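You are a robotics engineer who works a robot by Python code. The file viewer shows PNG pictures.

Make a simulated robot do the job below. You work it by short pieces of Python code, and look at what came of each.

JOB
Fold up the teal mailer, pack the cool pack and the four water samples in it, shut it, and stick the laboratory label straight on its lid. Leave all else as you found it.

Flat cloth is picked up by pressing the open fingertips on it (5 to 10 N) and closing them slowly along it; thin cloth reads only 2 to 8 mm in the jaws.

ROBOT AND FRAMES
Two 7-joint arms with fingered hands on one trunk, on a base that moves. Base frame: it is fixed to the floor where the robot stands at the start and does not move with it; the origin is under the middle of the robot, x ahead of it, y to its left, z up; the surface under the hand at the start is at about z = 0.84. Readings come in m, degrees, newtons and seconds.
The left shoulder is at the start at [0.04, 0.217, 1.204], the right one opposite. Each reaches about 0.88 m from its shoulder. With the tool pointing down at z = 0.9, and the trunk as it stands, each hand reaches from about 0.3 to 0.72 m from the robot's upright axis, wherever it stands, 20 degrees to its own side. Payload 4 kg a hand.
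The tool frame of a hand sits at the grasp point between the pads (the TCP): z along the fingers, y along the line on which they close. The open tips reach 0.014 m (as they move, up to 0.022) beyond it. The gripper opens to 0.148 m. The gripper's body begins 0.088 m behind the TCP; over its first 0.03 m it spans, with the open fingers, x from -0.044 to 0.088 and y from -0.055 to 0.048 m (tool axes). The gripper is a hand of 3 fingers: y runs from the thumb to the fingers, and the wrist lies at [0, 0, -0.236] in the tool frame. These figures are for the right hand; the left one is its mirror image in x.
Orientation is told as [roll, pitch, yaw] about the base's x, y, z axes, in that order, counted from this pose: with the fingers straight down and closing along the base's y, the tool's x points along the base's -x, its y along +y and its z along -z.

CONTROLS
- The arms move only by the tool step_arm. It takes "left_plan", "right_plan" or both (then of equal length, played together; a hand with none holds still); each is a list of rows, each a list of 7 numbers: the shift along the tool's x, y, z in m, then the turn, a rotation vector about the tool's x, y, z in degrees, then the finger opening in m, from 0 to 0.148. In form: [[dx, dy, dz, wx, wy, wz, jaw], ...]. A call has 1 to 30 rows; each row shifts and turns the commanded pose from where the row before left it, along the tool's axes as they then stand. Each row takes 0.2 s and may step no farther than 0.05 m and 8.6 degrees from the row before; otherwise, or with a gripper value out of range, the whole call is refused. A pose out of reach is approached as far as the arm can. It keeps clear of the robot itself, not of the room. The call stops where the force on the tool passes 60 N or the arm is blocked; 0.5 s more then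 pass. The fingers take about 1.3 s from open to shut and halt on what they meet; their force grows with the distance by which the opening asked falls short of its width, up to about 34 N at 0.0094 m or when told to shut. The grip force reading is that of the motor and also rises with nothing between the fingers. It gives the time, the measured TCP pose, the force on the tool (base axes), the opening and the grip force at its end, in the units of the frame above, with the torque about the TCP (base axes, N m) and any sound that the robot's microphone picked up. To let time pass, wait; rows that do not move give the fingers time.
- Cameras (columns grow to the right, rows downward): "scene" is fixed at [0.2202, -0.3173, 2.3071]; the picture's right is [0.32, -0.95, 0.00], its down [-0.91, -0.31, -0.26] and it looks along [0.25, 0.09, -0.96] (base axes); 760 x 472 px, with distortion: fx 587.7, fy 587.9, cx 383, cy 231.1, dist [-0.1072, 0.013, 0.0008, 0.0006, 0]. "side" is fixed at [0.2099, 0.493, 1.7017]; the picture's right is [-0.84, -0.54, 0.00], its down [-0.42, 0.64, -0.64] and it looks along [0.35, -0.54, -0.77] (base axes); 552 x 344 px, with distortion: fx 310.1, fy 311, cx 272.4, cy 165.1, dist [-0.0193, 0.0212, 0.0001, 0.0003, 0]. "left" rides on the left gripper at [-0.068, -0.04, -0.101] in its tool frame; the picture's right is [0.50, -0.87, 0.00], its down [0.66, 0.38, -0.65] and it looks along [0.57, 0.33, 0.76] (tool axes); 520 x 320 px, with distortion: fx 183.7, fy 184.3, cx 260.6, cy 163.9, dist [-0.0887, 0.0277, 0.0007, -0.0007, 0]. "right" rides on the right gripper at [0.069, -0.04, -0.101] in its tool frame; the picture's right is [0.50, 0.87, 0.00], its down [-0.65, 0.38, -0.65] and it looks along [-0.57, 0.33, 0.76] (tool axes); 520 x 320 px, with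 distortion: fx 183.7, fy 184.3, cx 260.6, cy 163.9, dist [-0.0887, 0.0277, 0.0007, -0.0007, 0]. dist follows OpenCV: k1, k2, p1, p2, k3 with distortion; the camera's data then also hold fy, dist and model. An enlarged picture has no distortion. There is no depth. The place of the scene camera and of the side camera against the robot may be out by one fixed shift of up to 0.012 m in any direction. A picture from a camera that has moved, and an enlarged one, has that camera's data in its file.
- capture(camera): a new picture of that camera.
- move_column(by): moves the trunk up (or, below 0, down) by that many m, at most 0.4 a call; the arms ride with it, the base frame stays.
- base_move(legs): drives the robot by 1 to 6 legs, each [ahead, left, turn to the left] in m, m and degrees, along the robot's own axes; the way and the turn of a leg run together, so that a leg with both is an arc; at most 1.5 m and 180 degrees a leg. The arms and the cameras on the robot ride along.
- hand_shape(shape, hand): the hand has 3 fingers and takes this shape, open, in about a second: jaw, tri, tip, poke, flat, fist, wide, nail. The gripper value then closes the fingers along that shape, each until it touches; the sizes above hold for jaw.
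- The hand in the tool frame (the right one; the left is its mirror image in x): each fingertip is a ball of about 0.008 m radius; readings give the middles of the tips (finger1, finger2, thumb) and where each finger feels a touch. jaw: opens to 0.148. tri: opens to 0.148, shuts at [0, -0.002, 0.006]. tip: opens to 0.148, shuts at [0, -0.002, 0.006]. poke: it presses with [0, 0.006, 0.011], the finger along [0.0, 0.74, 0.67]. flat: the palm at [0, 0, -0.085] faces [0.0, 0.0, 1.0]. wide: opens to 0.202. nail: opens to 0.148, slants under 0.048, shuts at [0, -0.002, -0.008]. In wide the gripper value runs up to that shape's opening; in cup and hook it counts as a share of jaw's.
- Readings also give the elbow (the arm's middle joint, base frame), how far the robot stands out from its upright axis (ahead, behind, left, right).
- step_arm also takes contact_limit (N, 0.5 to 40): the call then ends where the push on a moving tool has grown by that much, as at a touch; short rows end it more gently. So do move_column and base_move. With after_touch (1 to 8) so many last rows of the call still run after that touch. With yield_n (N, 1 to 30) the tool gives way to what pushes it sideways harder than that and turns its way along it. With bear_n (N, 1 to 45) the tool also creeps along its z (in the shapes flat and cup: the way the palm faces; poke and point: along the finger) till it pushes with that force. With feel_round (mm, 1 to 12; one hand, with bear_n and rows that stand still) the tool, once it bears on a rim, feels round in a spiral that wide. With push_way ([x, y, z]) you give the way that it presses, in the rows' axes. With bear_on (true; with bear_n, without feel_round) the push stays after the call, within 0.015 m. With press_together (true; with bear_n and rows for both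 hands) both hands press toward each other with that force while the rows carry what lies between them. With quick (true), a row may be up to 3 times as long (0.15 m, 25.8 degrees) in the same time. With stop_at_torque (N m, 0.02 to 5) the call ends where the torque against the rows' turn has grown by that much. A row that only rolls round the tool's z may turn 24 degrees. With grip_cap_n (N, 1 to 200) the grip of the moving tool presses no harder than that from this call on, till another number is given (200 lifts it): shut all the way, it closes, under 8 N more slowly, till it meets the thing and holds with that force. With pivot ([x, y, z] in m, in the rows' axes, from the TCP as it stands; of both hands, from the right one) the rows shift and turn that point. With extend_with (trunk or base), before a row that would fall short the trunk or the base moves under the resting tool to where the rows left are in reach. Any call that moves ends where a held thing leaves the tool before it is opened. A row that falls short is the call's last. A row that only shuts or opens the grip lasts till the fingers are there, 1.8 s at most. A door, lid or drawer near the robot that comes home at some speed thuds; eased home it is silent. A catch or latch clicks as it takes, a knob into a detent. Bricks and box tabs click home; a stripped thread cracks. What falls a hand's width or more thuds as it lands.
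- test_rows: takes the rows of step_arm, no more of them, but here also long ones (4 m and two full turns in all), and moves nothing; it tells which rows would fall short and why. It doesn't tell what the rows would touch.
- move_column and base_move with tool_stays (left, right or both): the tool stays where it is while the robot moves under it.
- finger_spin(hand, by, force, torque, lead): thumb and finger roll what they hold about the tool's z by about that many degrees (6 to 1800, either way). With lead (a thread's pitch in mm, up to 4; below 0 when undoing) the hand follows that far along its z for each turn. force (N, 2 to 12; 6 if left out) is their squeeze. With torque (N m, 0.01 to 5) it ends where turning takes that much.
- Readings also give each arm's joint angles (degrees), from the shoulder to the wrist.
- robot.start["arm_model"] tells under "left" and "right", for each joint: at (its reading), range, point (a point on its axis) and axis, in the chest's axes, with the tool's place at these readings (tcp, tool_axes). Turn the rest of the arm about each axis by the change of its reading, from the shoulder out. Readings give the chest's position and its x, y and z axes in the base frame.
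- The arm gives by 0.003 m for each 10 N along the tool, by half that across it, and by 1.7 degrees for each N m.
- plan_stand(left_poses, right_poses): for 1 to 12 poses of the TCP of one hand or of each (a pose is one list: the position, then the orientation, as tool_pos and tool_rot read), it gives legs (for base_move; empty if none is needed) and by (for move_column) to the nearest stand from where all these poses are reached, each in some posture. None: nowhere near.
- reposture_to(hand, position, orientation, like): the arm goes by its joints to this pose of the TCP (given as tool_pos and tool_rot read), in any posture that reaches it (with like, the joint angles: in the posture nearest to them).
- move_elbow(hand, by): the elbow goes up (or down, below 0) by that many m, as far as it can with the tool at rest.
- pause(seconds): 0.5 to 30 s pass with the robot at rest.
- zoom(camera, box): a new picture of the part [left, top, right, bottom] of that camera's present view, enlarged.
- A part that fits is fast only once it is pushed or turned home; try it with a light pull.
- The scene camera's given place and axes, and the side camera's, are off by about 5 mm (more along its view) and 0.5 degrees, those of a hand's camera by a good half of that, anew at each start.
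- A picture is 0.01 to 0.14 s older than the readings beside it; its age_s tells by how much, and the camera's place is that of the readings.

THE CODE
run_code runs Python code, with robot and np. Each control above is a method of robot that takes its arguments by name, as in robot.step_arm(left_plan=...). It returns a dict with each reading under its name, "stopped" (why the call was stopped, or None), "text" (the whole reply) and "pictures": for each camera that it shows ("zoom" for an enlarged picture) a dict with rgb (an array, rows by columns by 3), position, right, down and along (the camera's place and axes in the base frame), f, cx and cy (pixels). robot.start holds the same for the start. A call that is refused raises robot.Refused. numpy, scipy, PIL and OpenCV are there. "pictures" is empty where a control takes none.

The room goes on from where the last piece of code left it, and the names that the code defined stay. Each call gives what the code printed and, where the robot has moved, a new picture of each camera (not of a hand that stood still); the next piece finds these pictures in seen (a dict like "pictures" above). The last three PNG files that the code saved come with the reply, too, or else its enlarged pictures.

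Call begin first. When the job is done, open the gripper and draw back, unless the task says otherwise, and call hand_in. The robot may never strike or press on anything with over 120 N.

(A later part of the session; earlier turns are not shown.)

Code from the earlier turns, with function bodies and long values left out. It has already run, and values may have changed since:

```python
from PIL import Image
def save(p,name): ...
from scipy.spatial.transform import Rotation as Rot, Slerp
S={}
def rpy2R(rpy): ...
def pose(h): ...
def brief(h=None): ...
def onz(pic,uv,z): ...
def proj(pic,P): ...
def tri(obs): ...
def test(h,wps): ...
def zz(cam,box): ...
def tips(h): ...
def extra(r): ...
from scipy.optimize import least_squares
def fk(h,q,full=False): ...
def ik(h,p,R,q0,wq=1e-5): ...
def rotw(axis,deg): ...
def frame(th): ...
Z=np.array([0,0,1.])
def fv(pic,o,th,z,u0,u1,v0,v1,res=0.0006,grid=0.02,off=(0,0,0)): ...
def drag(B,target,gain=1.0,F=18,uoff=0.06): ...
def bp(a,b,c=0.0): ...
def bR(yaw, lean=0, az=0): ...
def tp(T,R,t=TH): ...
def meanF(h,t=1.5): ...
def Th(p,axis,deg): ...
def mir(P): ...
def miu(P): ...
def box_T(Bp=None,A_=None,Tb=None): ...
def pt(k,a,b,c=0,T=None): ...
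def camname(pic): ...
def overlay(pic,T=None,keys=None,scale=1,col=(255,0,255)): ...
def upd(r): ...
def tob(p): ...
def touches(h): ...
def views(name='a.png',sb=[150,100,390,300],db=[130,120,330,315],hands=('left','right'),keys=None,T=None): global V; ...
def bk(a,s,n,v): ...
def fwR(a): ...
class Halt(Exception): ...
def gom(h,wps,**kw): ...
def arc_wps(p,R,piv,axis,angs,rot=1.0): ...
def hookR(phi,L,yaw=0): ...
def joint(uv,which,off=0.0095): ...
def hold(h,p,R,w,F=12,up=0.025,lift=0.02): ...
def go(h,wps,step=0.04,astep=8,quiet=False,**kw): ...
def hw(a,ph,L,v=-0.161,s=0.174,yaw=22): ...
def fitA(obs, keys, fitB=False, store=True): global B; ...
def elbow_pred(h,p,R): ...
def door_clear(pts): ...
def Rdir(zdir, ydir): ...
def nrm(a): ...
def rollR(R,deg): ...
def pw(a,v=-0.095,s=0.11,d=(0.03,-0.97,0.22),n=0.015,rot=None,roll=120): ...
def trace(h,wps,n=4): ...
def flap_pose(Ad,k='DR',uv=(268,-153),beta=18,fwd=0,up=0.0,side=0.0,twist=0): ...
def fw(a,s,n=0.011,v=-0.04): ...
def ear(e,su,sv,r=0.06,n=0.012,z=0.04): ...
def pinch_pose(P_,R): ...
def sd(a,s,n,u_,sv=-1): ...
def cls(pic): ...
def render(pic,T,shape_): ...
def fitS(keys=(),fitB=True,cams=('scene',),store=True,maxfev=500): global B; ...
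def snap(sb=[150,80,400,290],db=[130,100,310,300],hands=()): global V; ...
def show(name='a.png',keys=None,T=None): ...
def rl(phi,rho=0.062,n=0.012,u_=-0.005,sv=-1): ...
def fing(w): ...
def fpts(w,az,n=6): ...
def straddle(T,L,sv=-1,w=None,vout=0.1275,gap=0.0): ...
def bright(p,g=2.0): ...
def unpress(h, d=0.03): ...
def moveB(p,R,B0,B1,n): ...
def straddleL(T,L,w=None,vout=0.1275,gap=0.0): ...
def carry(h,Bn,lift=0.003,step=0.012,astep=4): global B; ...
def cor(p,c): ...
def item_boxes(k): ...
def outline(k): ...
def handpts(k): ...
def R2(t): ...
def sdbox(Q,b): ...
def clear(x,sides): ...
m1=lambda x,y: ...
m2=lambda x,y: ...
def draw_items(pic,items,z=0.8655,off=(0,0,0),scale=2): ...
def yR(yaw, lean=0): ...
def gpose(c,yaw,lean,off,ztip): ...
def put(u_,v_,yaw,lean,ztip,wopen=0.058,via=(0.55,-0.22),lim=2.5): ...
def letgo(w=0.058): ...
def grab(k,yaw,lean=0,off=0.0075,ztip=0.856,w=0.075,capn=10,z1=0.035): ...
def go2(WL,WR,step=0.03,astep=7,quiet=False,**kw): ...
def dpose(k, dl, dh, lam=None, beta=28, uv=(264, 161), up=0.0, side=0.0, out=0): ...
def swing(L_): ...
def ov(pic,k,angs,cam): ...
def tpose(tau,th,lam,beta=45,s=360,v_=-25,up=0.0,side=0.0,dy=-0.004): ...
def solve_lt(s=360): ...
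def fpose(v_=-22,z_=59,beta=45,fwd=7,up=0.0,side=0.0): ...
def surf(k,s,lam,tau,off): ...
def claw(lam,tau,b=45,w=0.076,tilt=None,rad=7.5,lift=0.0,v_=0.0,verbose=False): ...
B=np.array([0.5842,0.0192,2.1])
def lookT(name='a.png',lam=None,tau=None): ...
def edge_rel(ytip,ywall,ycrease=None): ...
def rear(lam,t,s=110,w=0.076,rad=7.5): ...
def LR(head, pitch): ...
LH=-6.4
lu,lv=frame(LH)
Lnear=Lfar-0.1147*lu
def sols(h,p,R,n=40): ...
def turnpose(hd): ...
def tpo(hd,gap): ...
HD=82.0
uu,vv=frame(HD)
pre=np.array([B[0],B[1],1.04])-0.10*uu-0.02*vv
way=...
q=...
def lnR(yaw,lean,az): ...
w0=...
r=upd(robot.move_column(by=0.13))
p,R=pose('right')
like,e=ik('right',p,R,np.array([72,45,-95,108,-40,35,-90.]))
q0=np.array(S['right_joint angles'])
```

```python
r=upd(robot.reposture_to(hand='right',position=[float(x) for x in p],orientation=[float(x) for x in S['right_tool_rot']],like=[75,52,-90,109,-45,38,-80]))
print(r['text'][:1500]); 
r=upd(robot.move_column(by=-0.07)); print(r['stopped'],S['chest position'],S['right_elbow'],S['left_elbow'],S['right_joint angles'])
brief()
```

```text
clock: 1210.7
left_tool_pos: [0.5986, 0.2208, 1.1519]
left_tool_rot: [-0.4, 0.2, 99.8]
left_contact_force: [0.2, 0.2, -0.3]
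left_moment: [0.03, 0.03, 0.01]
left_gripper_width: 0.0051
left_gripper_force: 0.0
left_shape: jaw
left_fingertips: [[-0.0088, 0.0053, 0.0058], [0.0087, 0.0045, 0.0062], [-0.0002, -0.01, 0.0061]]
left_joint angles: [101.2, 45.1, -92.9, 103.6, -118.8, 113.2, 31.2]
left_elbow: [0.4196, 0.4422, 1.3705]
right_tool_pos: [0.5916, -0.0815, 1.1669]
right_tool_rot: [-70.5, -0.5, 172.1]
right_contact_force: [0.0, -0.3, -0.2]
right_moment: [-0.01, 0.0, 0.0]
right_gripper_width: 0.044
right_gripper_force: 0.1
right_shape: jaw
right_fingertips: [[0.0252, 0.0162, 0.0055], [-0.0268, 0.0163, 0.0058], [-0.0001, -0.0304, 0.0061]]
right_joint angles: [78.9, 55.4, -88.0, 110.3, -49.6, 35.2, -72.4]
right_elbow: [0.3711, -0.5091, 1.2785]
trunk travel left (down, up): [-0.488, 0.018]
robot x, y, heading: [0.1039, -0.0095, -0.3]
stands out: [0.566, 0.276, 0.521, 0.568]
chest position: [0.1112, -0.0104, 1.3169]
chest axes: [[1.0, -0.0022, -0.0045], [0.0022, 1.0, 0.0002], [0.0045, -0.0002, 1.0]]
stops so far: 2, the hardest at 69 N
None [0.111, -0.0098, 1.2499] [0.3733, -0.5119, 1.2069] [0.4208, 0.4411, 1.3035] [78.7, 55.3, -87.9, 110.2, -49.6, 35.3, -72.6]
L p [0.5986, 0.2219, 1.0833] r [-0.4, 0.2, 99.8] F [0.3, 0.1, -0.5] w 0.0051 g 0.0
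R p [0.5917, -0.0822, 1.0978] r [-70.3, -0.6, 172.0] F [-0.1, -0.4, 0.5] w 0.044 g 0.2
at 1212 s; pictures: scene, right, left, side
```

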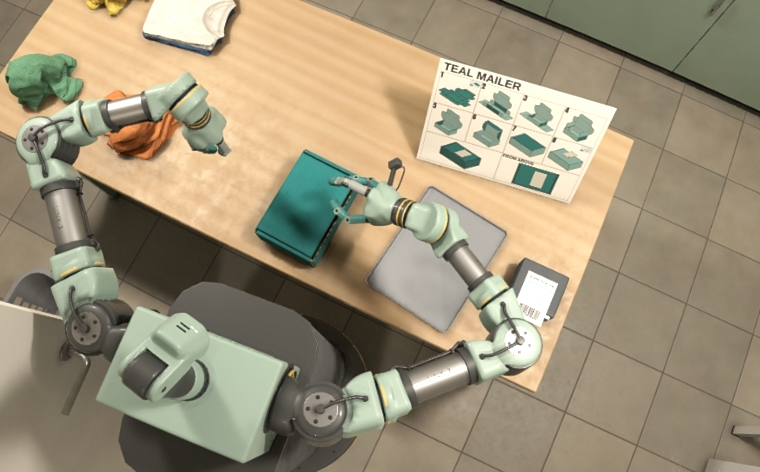

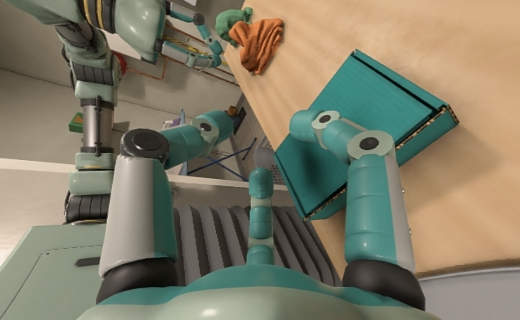

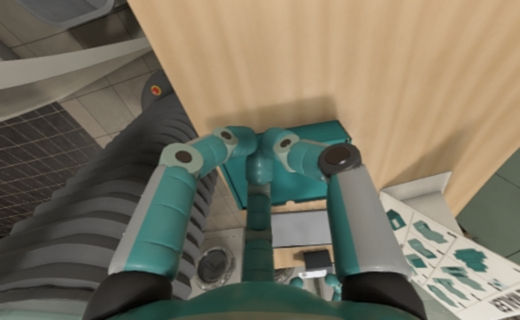

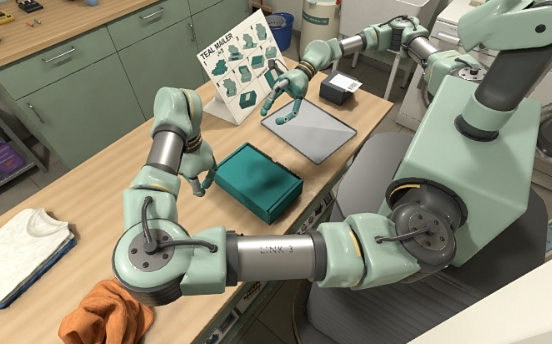

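```python
way=[(np.array([0.62,-0.28,1.07]),LR(50,20),0.045),(np.array([0.56,-0.46,1.05]),LR(15,18),0.045),(Lnear-0.02*lu+0.09*Z,LR(LH,15),0.045),(Lnear-0.04*lu+0.03*Z,LR(LH,10),0.045)]
r=test('right',way)
if 'every row' in r['text']:
    for w in way:
        r=gom('right',[w],step=0.03,astep=6); print(S['right_joint angles'],S['right_elbow'])
        if S['right_elbow'][2]<0.95: break
```

```text
every row is in reach
right fingertips at the last pose, as now bent (base frame): [[0.442, -0.596, 0.933], [0.448, -0.543, 0.933], [0.453, -0.571, 0.978]]
R p [0.6207, -0.2788, 1.0686] r [-70.1, 0.3, 140.4] F [-0.7, -0.3, 0.9] w 0.044 g 0.0
[67.2, 79.1, -82.9, 113.7, -44.6, 18.7, -69.7] [0.2366, -0.582, 1.215]
R p [0.5595, -0.4587, 1.0502] r [-71.8, 0.1, 104.6] F [0.4, -0.4, 0.6] w 0.044 g 0.1
[106.0, 105.7, -124.8, 124.0, 23.6, -9.2, -122.1] [0.0764, -0.5824, 1.1974]
R p [0.4599, -0.5735, 1.011] r [-75.0, 0.0, 83.9] F [-0.3, 0.4, 0.5] w 0.044 g 0.1
[113.2, 128.8, -130.6, 122.4, 13.1, -9.4, -121.1] [-0.0418, -0.5265, 1.1353]
R p [0.44, -0.5703, 0.9493] r [-80.2, -0.3, 83.3] F [-0.1, -0.2, 0.0] w 0.044 g 0.0
[126.5, 139.4, -143.9, 113.7, 6.1, 3.5, -134.5] [-0.0569, -0.4779, 1.0657]
at 1221 s; pictures: scene, right, side
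```

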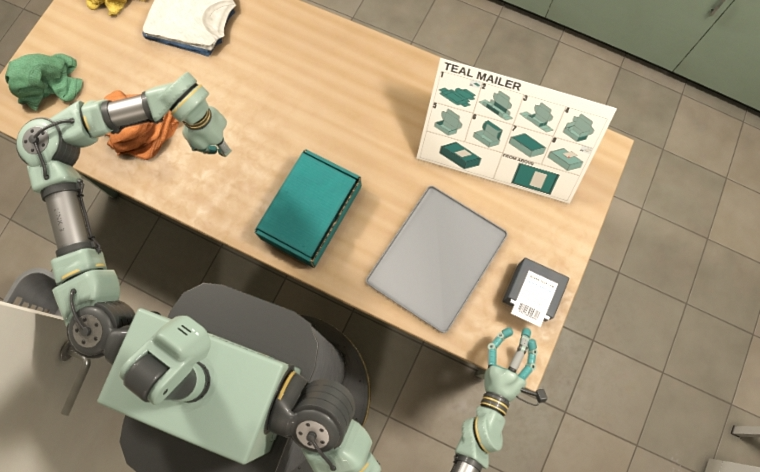

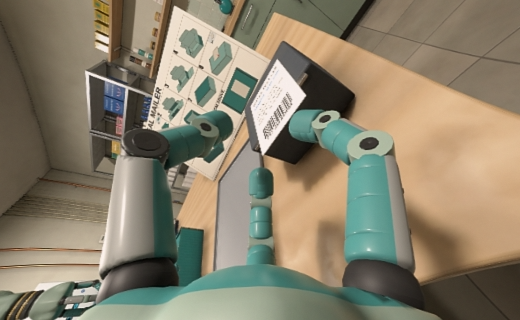

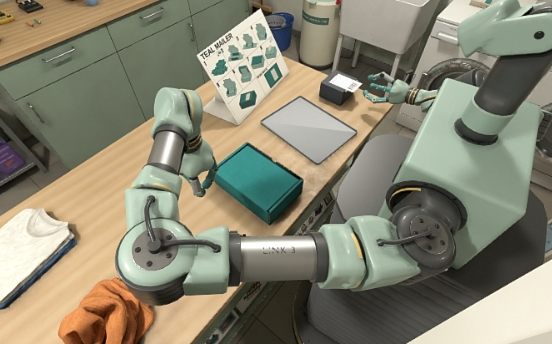

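```python
E1=zz('scene',[465,250,595,375]); E2=zz('side',[315,62,405,118]); E3=zz('right',[210,35,370,175])
BX=zz('scene',[235,140,385,275]); BX2=zz('side',[205,135,315,230])
save(E1,'a.png'); Image.fromarray(E3['rgb']).resize((1040,642),Image.LANCZOS).save('b.png')
fv(cor(BX,'scene'),B[:2],80.0,0.917,-0.11,0.11,-0.15,0.15,res=0.0003,grid=0.02).save('c.png')
```

```text
at 1221 s; pictures: a.png, b.png, c.png
```

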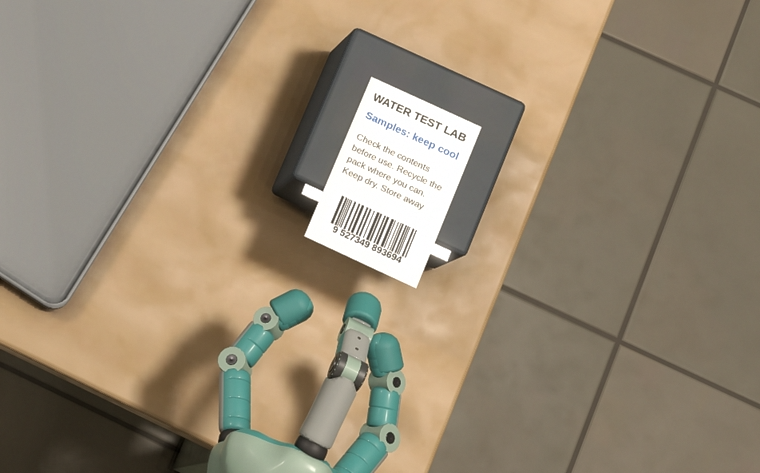

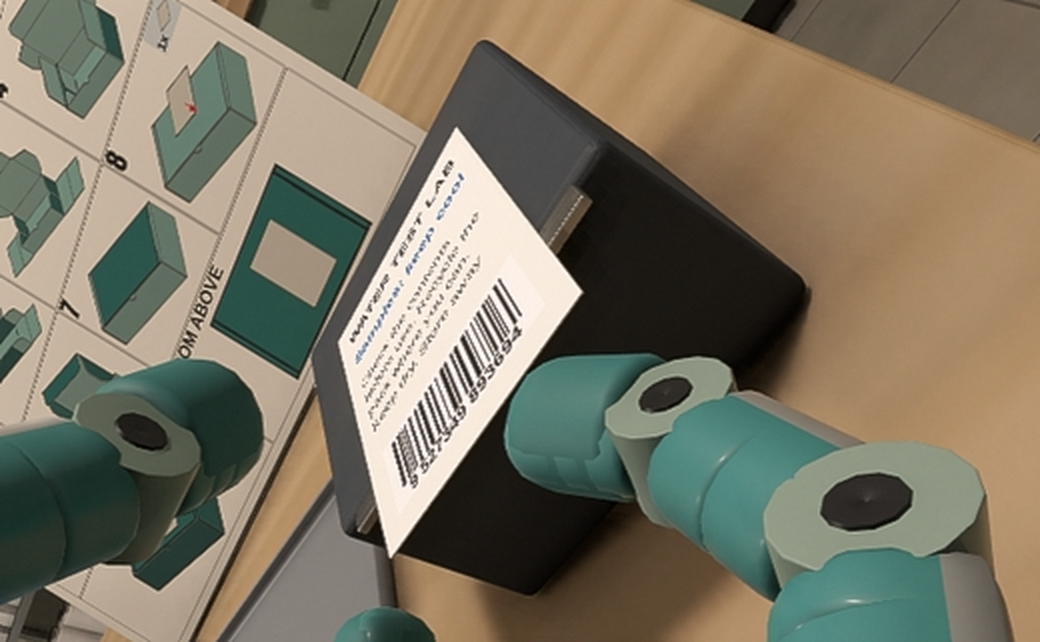

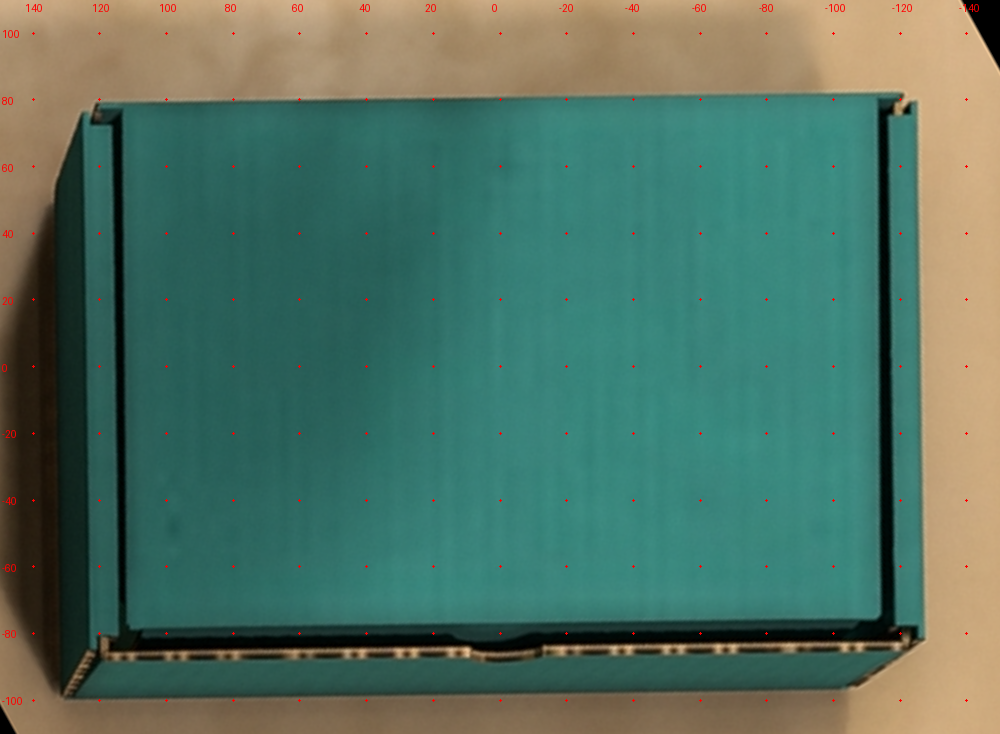

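```python
uu,vv=frame(80.0); c=np.array([B[0],B[1],0])-0.001*uu-0.0007*vv; B[:]=[c[0],c[1],80.7]; print(B)
hc=np.array([[337,343],[457,127],[584,293],[391,559]])/2.0-0.25
sc=np.array([[370,76],[481,126],[418,288],[304,236.]])
E1c=cor(E1,'scene')
for a,b in zip(hc,sc): 
    p_,e=tri([(E3,a[None]),(E1c,b[None])]); print(p_.round(4),np.round(e,4))
for z in (0.915,0.92,0.925):
    q=onz(E3,hc,z); print(z,q[:,:2].round(4).tolist(),[round(float(np.linalg.norm(q[i]-q[(i+1)%4])),4) for i in range(4)])
    q=onz(E1c,sc,z); print(z,q[:,:2].round(4).tolist(),[round(float(np.linalg.norm(q[i]-q[(i+1)%4])),4) for i in range(4)])
T=tips('right'); print(T); print(proj(E1c,T).round(0)); print((proj(E3,T)*2).round(0))
obj=np.array([[0.0575,0.038,0],[0.0575,-0.038,0],[-0.0575,-0.038,0],[-0.0575,0.038,0]])
def fitlab(obs,x0,obj=obj,full=False):
    def f(x):
        R_=Rot.from_euler('xyz',[x[4],x[5],x[3]],degrees=True).as_matrix() if full else Rot.from_euler('z',x[3],degrees=True).as_matrix()
        P=x[:3]+obj@R_.T
        return np.concatenate([(proj(p,P)-uv).ravel() for p,uv in obs])
    s=least_squares(f,x0); return s.x.round(4),np.abs(s.fun).max().round(2)
print(fitlab([(E3,hc)],np.array([0.54,-0.58,0.92,-6]))); print(fitlab([(E3,hc)],np.array([0.54,-0.58,0.92,-6,0,0]),full=True)); print(fitlab([(E1c,sc)],np.array([0.54,-0.58,0.92,-6])))
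```

```text
[5.84241704e-01 1.73757868e-02 8.07000000e+01]
[ 0.6002 -0.5503  0.9172] [0.0012 0.0012]
[ 0.591  -0.6255  0.9178] [0.0001 0.0001]
[ 0.4768 -0.614   0.9205] [0.0009 0.0009]
[ 0.4874 -0.5391  0.9173] [0.0031 0.0031]
0.915 [[0.6081, -0.5492], [0.5989, -0.6253], [0.4865, -0.6139], [0.4945, -0.5384]] [0.0766, 0.113, 0.0759, 0.1141]
0.915 [[0.6003, -0.5496], [0.5917, -0.6262], [0.4776, -0.6143], [0.4859, -0.537]] [0.0771, 0.1147, 0.0778, 0.115]
0.92 [[0.593, -0.5536], [0.5844, -0.6255], [0.4782, -0.6147], [0.4858, -0.5434]] [0.0723, 0.1067, 0.0717, 0.1077]
0.92 [[0.5989, -0.5487], [0.5904, -0.6251], [0.4767, -0.6132], [0.485, -0.5361]] [0.0769, 0.1143, 0.0776, 0.1146]
0.925 [[0.5779, -0.558], [0.5698, -0.6256], [0.47, -0.6154], [0.4771, -0.5484]] [0.068, 0.1003, 0.0674, 0.1013]
0.925 [[0.5976, -0.5478], [0.5891, -0.6239], [0.4758, -0.6121], [0.484, -0.5353]] [0.0766, 0.1139, 0.0773, 0.1142]
[[ 0.4397 -0.5956  0.9323]
 [ 0.4461 -0.5439  0.9324]
 [ 0.4511 -0.5717  0.9782]]
[[381. 333.]
 [304. 296.]
 [366. 296.]]
[[549. 458.]
 [381. 662.]
 [204. 448.]]
(array([ 0.5482, -0.5816,  0.9145, -5.6204]), np.float64(0.89))
(array([ 0.548 , -0.5817,  0.9146, -5.5693,  0.3134,  0.2055]), np.float64(0.48))
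(array([ 0.5371, -0.5801,  0.923 , -6.1797]), np.float64(1.34))
at 1221 s; pictures: none, as the robot has not moved
```

```python
LH=-6.0; lu,lv=frame(LH)
Lnear=np.array([0.488,-0.574,0.914])
RP=LR(LH,4)
def lp(d,dz=0.0,ty=-0.007,R=None):
    R=RP if R is None else R
    return Lnear+d*lu+dz*Z-R@np.array([0,ty,0.006])
r=test('right',[(lp(-0.03),RP,0.045),(lp(0.012),RP,0.045)])
r=gom('right',[(lp(-0.035),RP,0.045)],step=0.012)
r=gom('right',[(lp(-0.012),RP,0.045)],step=0.005,contact_limit=3)
print(S['right_joint angles'],S['right_elbow'],touches('right'))
E1=zz('scene',[485,275,575,365]); E2=zz('side',[318,68,388,112]); E3=zz('right',[170,50,370,215])
save(E1,'a.png'); Image.fromarray(E3['rgb']).resize((1040,642),Image.LANCZOS).save('b.png'); Image.fromarray(E2['rgb']).resize((1104,694),Image.LANCZOS).save('c.png')
T=tips('right'); print(T); print(proj(cor(E1,'scene'),T).round(0)); print((proj(E3,T)*2).round(0)); print((proj(cor(E2,'side'),T)*2).round(0))
```

```text
right hand would fall short: row 1, 2 (row 1: joint 2, 3 at its end (1 is at the shoulder); short by 0.009 m and 1.0 degrees; another posture of the arm reaches the last pose; with extend_with the robot looks for a place from which the rows are in reach)
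right fingertips at the last pose, as now bent (base frame): [[0.496, -0.601, 0.891], [0.502, -0.548, 0.891], [0.502, -0.575, 0.937]]
R p [0.4446, -0.5709, 0.914] r [-84.8, -0.1, 84.0] F [-0.7, 0.2, 0.1] w 0.044 g 0.1
!! right hand out of reach, approached as far as the arm can: row 4 (row 4: joint 2, 3 at its end (1 is at the shoulder); short by 0.007 m and 1.0 degrees)
R p [0.4541, -0.5736, 0.9139] r [-85.0, 0.2, 84.3] F [0.7, -0.7, 0.0] w 0.044 g 0.1
!! right hand out of reach, approached as far as the arm can: row 3 (row 3: joint 2, 3 at its end (1 is at the shoulder); short by 0.005 m and 1.0 degrees)
[138.7, 146.5, -146.7, 103.6, -29.1, 16.0, -114.8] [-0.0321, -0.4443, 1.0048] []
[[ 0.4556 -0.5991  0.8974]
 [ 0.4611 -0.5474  0.8971]
 [ 0.4628 -0.5743  0.9437]]
[[381. 310.]
 [276. 262.]
 [357. 267.]]
[[631. 336.]
 [486. 507.]
 [338. 326.]]
[[749. 408.]
 [654. 506.]
 [728. 302.]]
at 1225 s; pictures: scene, right, side, a.png, b.png, c.png
```

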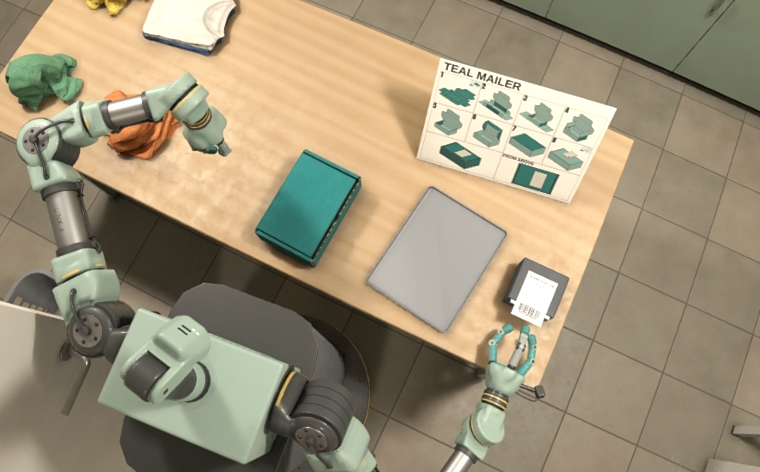

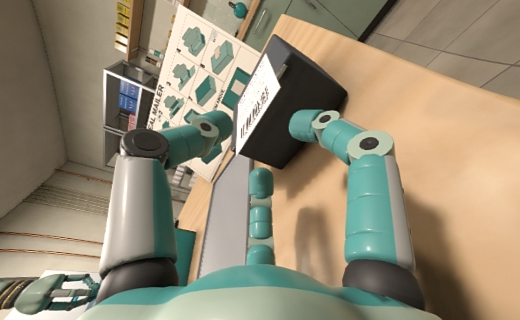

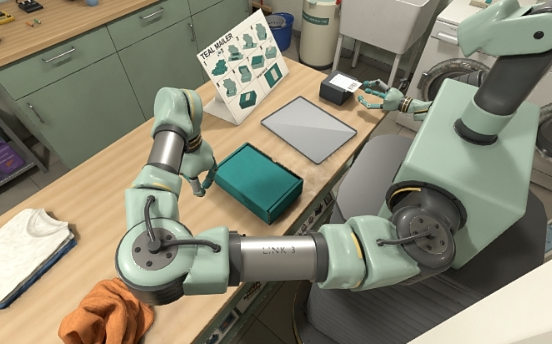

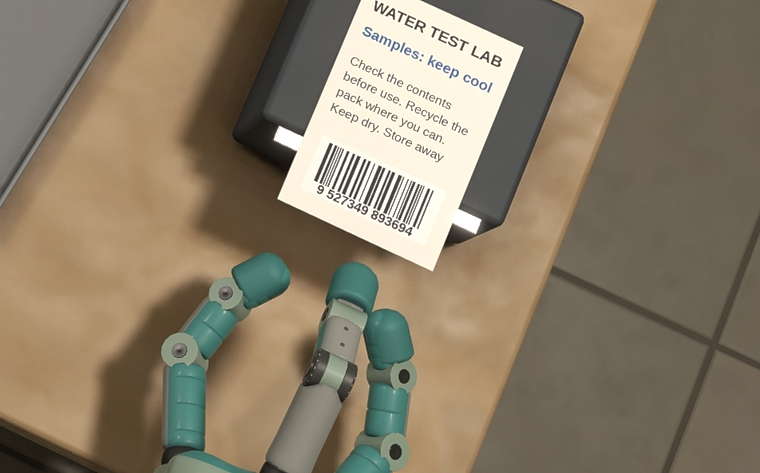

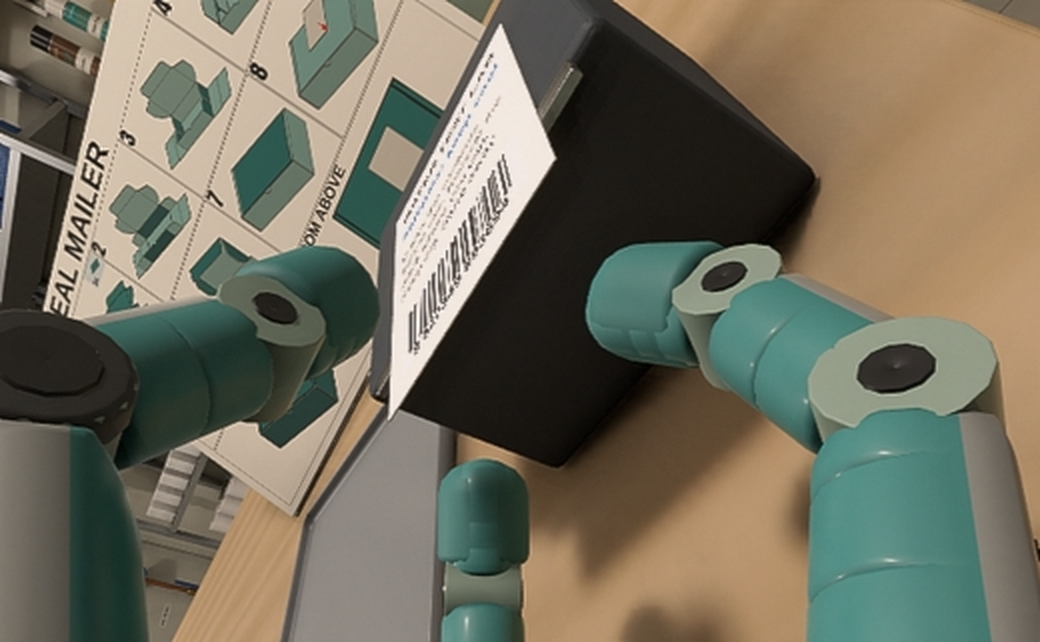

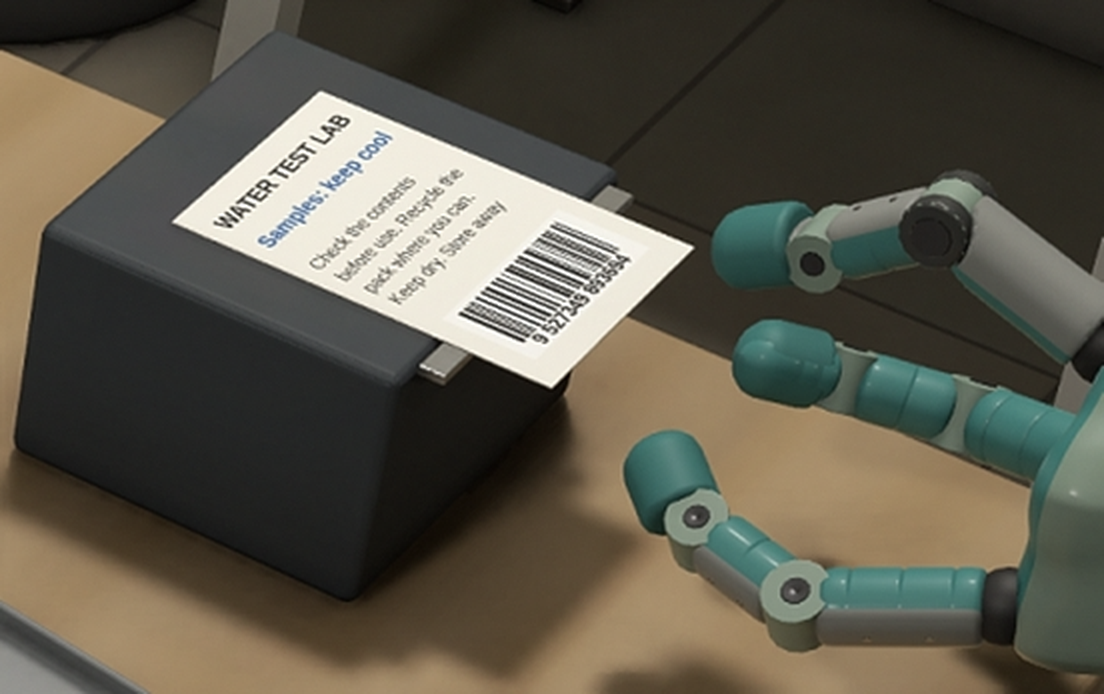

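```python
sc=np.array([[523,47],[433,271],[277,199.]])-np.array([-2,17]); sd=(np.array([[320,91],[695,246],[552,388.]])-np.array([20,-46]))/2
for a,b in zip(sc,sd):
    p_,e=tri([(cor(E1,'scene'),a[None]),(cor(E2,'side'),b[None])]); print(p_.round(4),np.round(e,4))
hc2=np.array([[396,211],[501,24],[556,158],[389,420]])/2.0
print(fitlab([(E3,hc2)],np.array([0.54,-0.58,0.92,-6])))
print(fitlab([(E3,hc2-np.array([5,-27])/2)],np.array([0.54,-0.58,0.92,-6])))
r=gom('right',[(lp(-0.035,0.06),RP,0.045)],step=0.02)
r=upd(robot.move_column(by=-0.06)); print(r['stopped'],S['chest position'],S['right_joint angles'],S['right_elbow']); brief()
r=upd(robot.move_elbow(hand='right',by=0.08)); print(r['stopped'],S['chest position'],S['right_joint angles'],S['right_elbow']); brief()
r=test('right',[(lp(-0.03),RP,0.045),(lp(0.012),RP,0.045)])
```

```text
[ 0.601  -0.626   0.9119] [0.0007 0.0007]
[ 0.4856 -0.6124  0.9143] [0.0004 0.0004]
[ 0.4939 -0.536   0.9137] [0.0001 0.0001]
(array([ 0.5495, -0.5823,  0.9157, -6.2519]), np.float64(3.74))
(array([ 0.5447, -0.5763,  0.9148, -4.5795]), np.float64(2.52))
R p [0.4482, -0.5684, 0.9678] r [-85.9, 0.1, 84.3] F [-1.3, -0.1, 0.0] w 0.044 g 0.0
None [0.1097, -0.0115, 1.1816] [132.3, 143.9, -141.9, 112.6, -29.0, 9.5, -105.8] [-0.0511, -0.4564, 0.9715]
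L p [0.5981, 0.2184, 1.0228] r [-0.5, 0.1, 99.8] F [0.2, -0.7, 0.1] w 0.0051 g 0.0
R p [0.4484, -0.5685, 0.9079] r [-86.0, -0.1, 84.3] F [-0.5, -0.2, -0.5] w 0.044 g 0.2
None [0.1087, -0.0107, 1.1814] [128.3, 139.6, -144.7, 112.5, 23.8, 9.6, -156.2] [-0.0505, -0.4729, 0.9981]
L p [0.5975, 0.2189, 1.0212] r [-0.5, 0.1, 99.8] F [-0.3, -0.9, 0.7] w 0.0051 g 0.1
R p [0.4486, -0.5687, 0.9074] r [-86.0, -0.1, 84.3] F [0.0, -0.2, -0.2] w 0.044 g 0.1
every row is in reach
right fingertips at the last pose, as now bent (base frame): [[0.494, -0.601, 0.891], [0.5, -0.548, 0.891], [0.5, -0.575, 0.937]]
at 1229 s; pictures: scene, right, left, side
```

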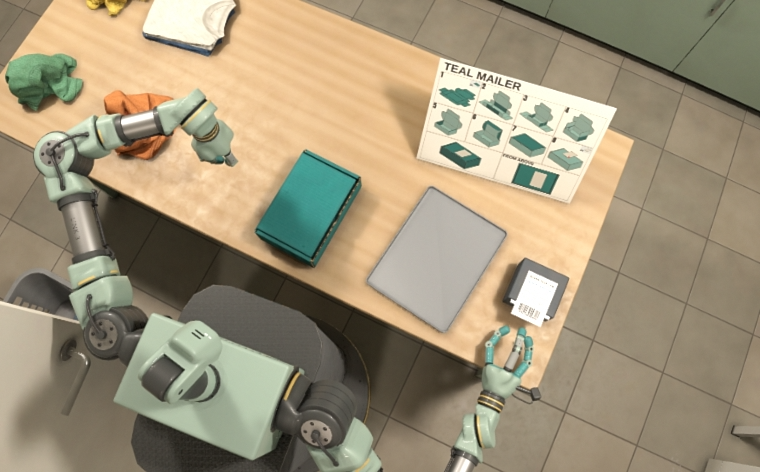

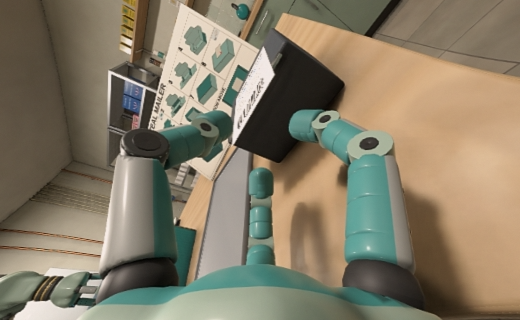

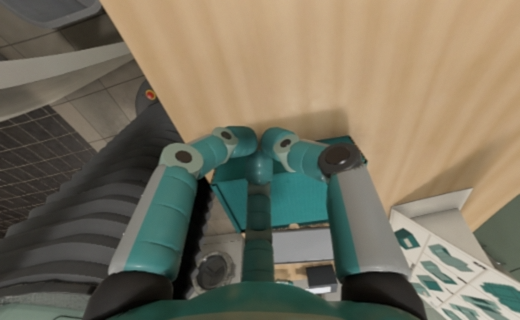

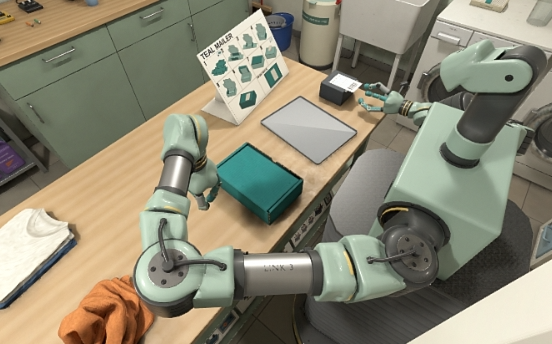

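```python
Lnear=np.array([0.4895,-0.5745,0.914]); LH=-6.2; lu,lv=frame(LH); RP=LR(LH,4)
r=gom('right',[(lp(-0.012),RP,0.045)],step=0.005,contact_limit=3)
r=gom('right',[(lp(0.011),RP,0.045)],step=0.003,contact_limit=2)
print(S['right_joint angles'],S['right_elbow'],touches('right'),lp(0.011))
def lsnap():
    global E1,E2,E3
    E1=zz('scene',[485,265,575,355]); E2=zz('side',[318,62,388,106]); E3=zz('right',[170,50,370,215])
    save(E1,'a.png'); Image.fromarray(E3['rgb']).resize((1040,642),Image.LANCZOS).save('b.png'); Image.fromarray(E2['rgb']).resize((1104,694),Image.LANCZOS).save('c.png')
lsnap()
```

```text
R p [0.4691, -0.5715, 0.9072] r [-85.9, -0.1, 83.7] F [1.0, 0.1, 1.0] w 0.044 g 0.0
R p [0.4963, -0.5765, 0.907] r [-85.9, -0.1, 83.7] F [-0.5, 0.7, 0.0] w 0.044 g 0.0
[140.5, 140.2, -146.3, 109.1, -55.4, 6.0, -78.0] [-0.0076, -0.4717, 0.9577] [] [ 0.49399985 -0.57498884  0.90743559]
at 1233 s; pictures: scene, right, side, a.png, b.png, c.png
```

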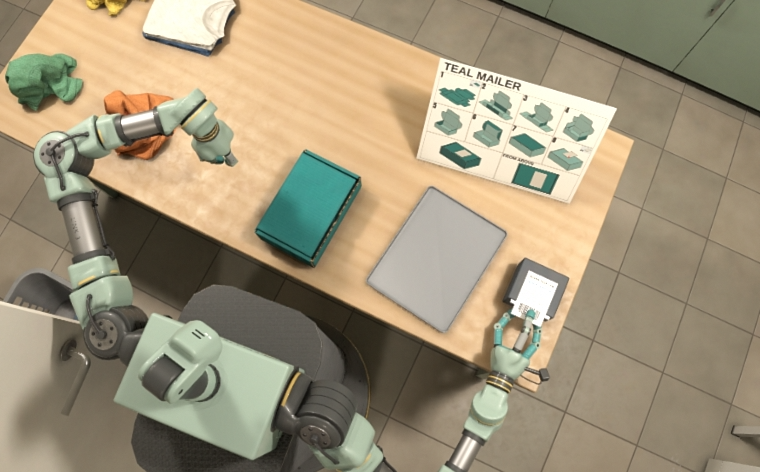

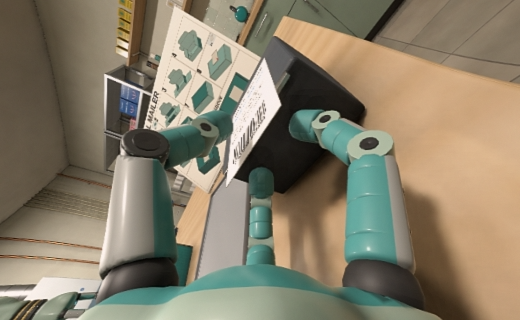

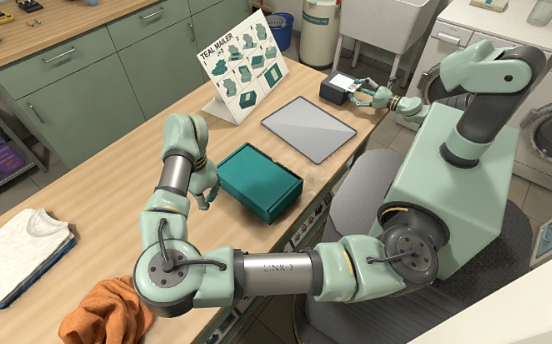

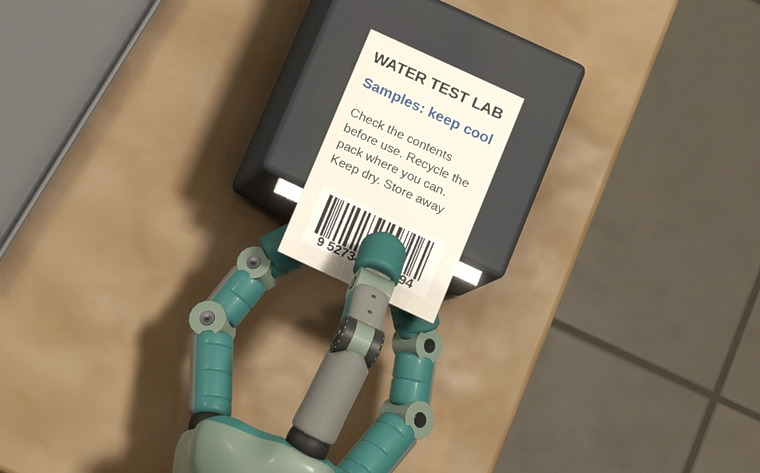

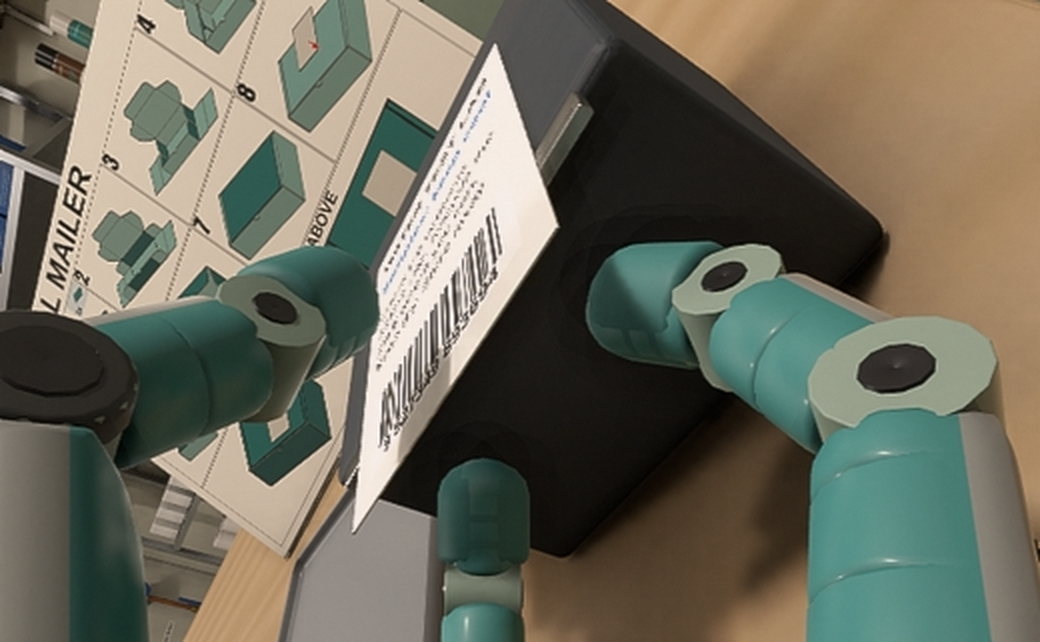

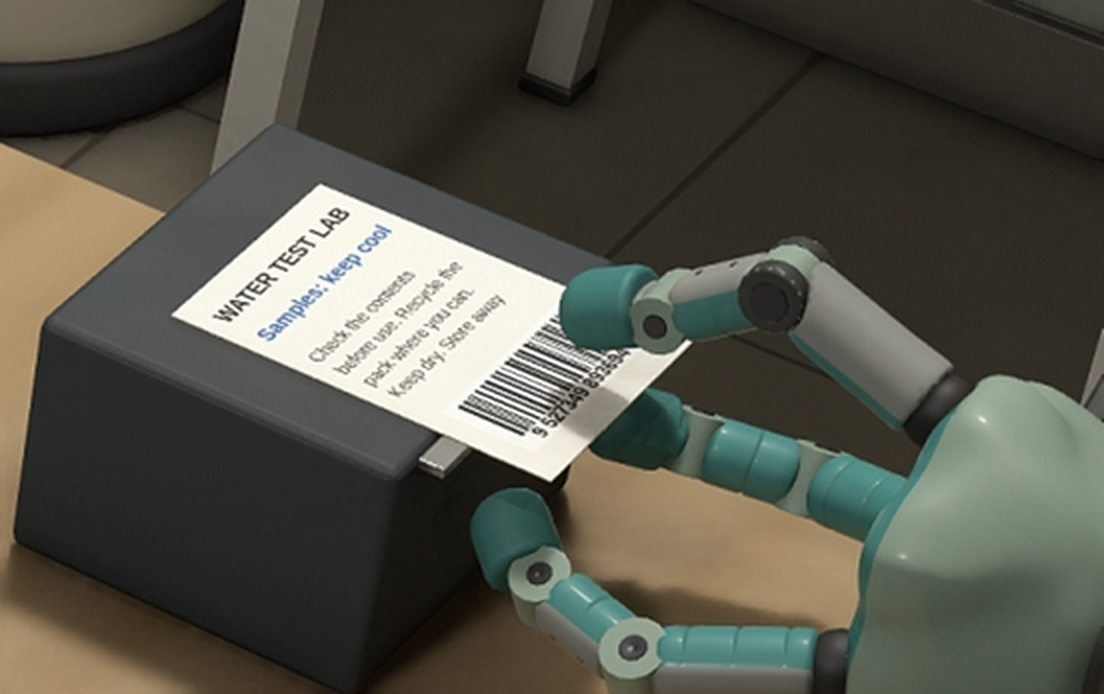

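```python
p,R=pose('right')
r=go('right',[(lp(0.012,ty=-0.0055),RP,0.02,6),(lp(0.012,ty=-0.004),RP,0.004,6),(lp(0.012,ty=-0.004),RP,0.0,5)],grip_cap_n=18)
print(r['stopped'],touches('right'),S['right_fingertips'])
lsnap()
```

```text
R p [0.4956, -0.5755, 0.9111] r [-86.1, 0.4, 83.9] F [3.7, -0.4, 2.7] w 0.0104 g 18.1
None [None, None, [-599.2, -13.7, 72.8]] [[0.0048, 0.0027, 0.0023], [-0.0055, 0.0023, 0.0022], [0.0003, -0.0094, 0.0037]]
at 1238 s; pictures: scene, right, side, a.png, b.png, c.png
```

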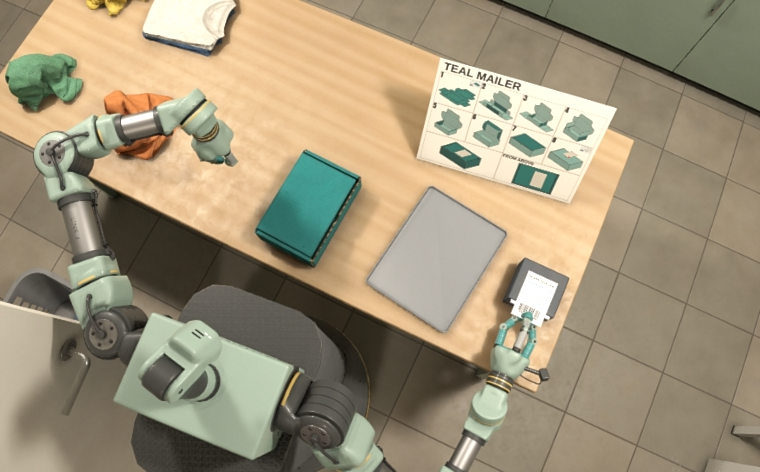

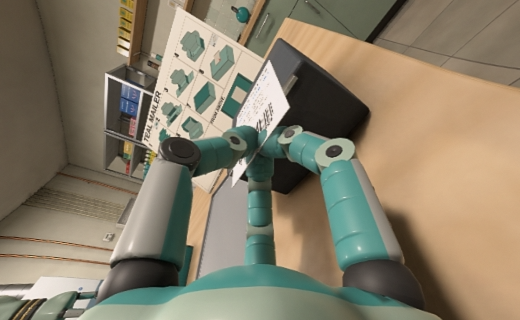

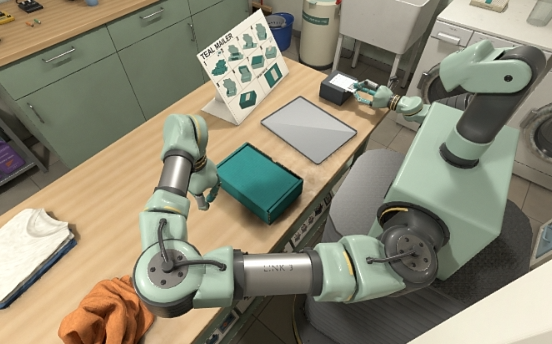

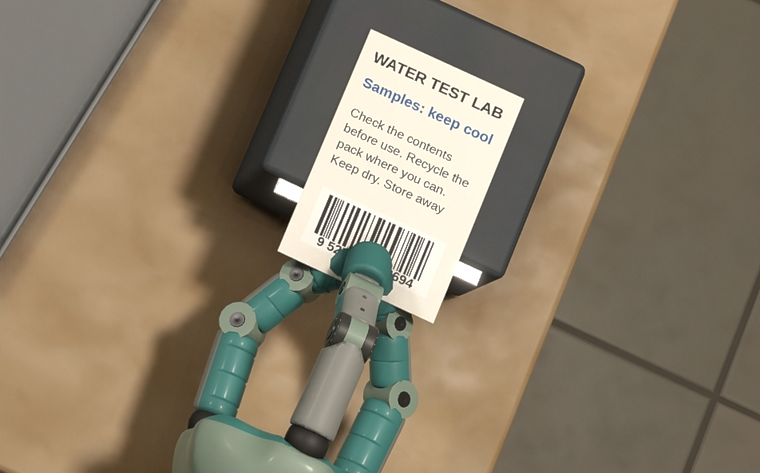

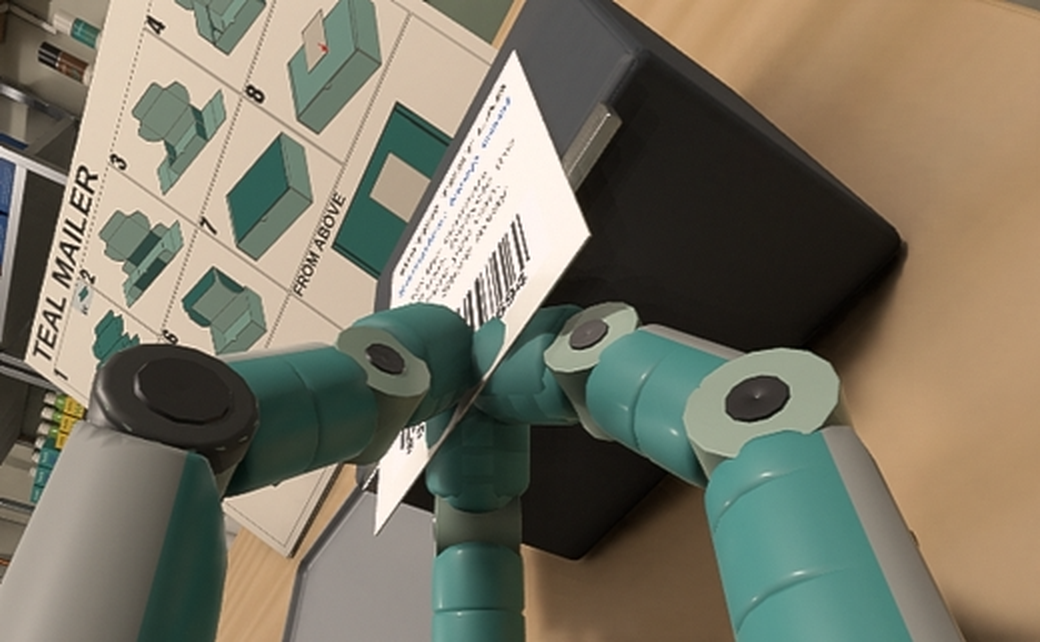

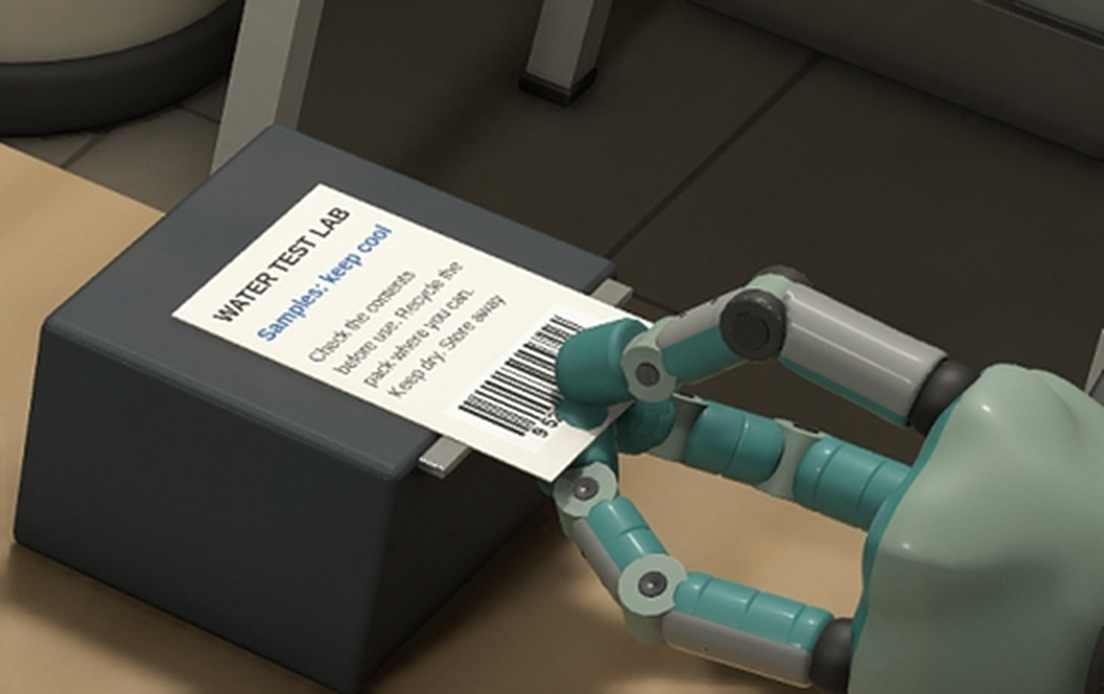

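```python
def lq(d,dz,pitch):
    R=LR(LH,pitch); return (Lnear+d*lu+dz*Z-R@np.array([0,-0.004,0.003]),R,0.0)
for d,dz,pt_ in [(0.0095,0.003,6),(0.011,0.008,11),(0.013,0.014,17),(0.015,0.022,23)]:
    r=go('right',[lq(d,dz,pt_)],step=0.002,astep=2); print(r['stopped'],touches('right'),S['right_fingertips'])
    if r['stopped'] or np.linalg.norm(S['right_contact_force'])>9: break
print(S['right_joint angles'])
lsnap()
```

```text
R p [0.4923, -0.5736, 0.9127] r [-84.2, 0.0, 83.7] F [-0.5, -0.6, 0.2] w 0.0094 g 17.9
None [None, None, [-597.9, -9.6, 72.7]] [[0.005, 0.003, 0.0021], [-0.0055, 0.0023, 0.0022], [0.0, -0.0087, 0.0044]]
R p [0.4979, -0.5758, 0.9177] r [-79.2, -0.3, 83.7] F [0.9, -0.6, 0.6] w 0.0093 g 18.0
None [None, None, [-599.0, -17.1, 77.5]] [[0.005, 0.003, 0.0021], [-0.0047, 0.0033, 0.002], [0.0, -0.0087, 0.0044]]
R p [0.4993, -0.5766, 0.9268] r [-72.9, 0.0, 83.7] F [-0.1, 0.6, 0.2] w 0.0093 g 18.0
None [None, None, [-599.9, -18.4, 86.7]] [[0.005, 0.003, 0.0021], [-0.0047, 0.0033, 0.002], [0.0, -0.0087, 0.0044]]
R p [0.4995, -0.5744, 0.9331] r [-67.1, 0.3, 83.9] F [-0.3, -0.7, 1.4] w 0.0093 g 18.1
None [None, None, [-596.9, -17.5, 92.1]] [[0.005, 0.003, 0.0021], [-0.0047, 0.0033, 0.002], [0.0, -0.0087, 0.0044]]
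[142.9, 135.8, -135.2, 119.2, -133.8, 43.1, -10.9]
at 1243 s; pictures: scene, right, side, a.png, b.png, c.png
```

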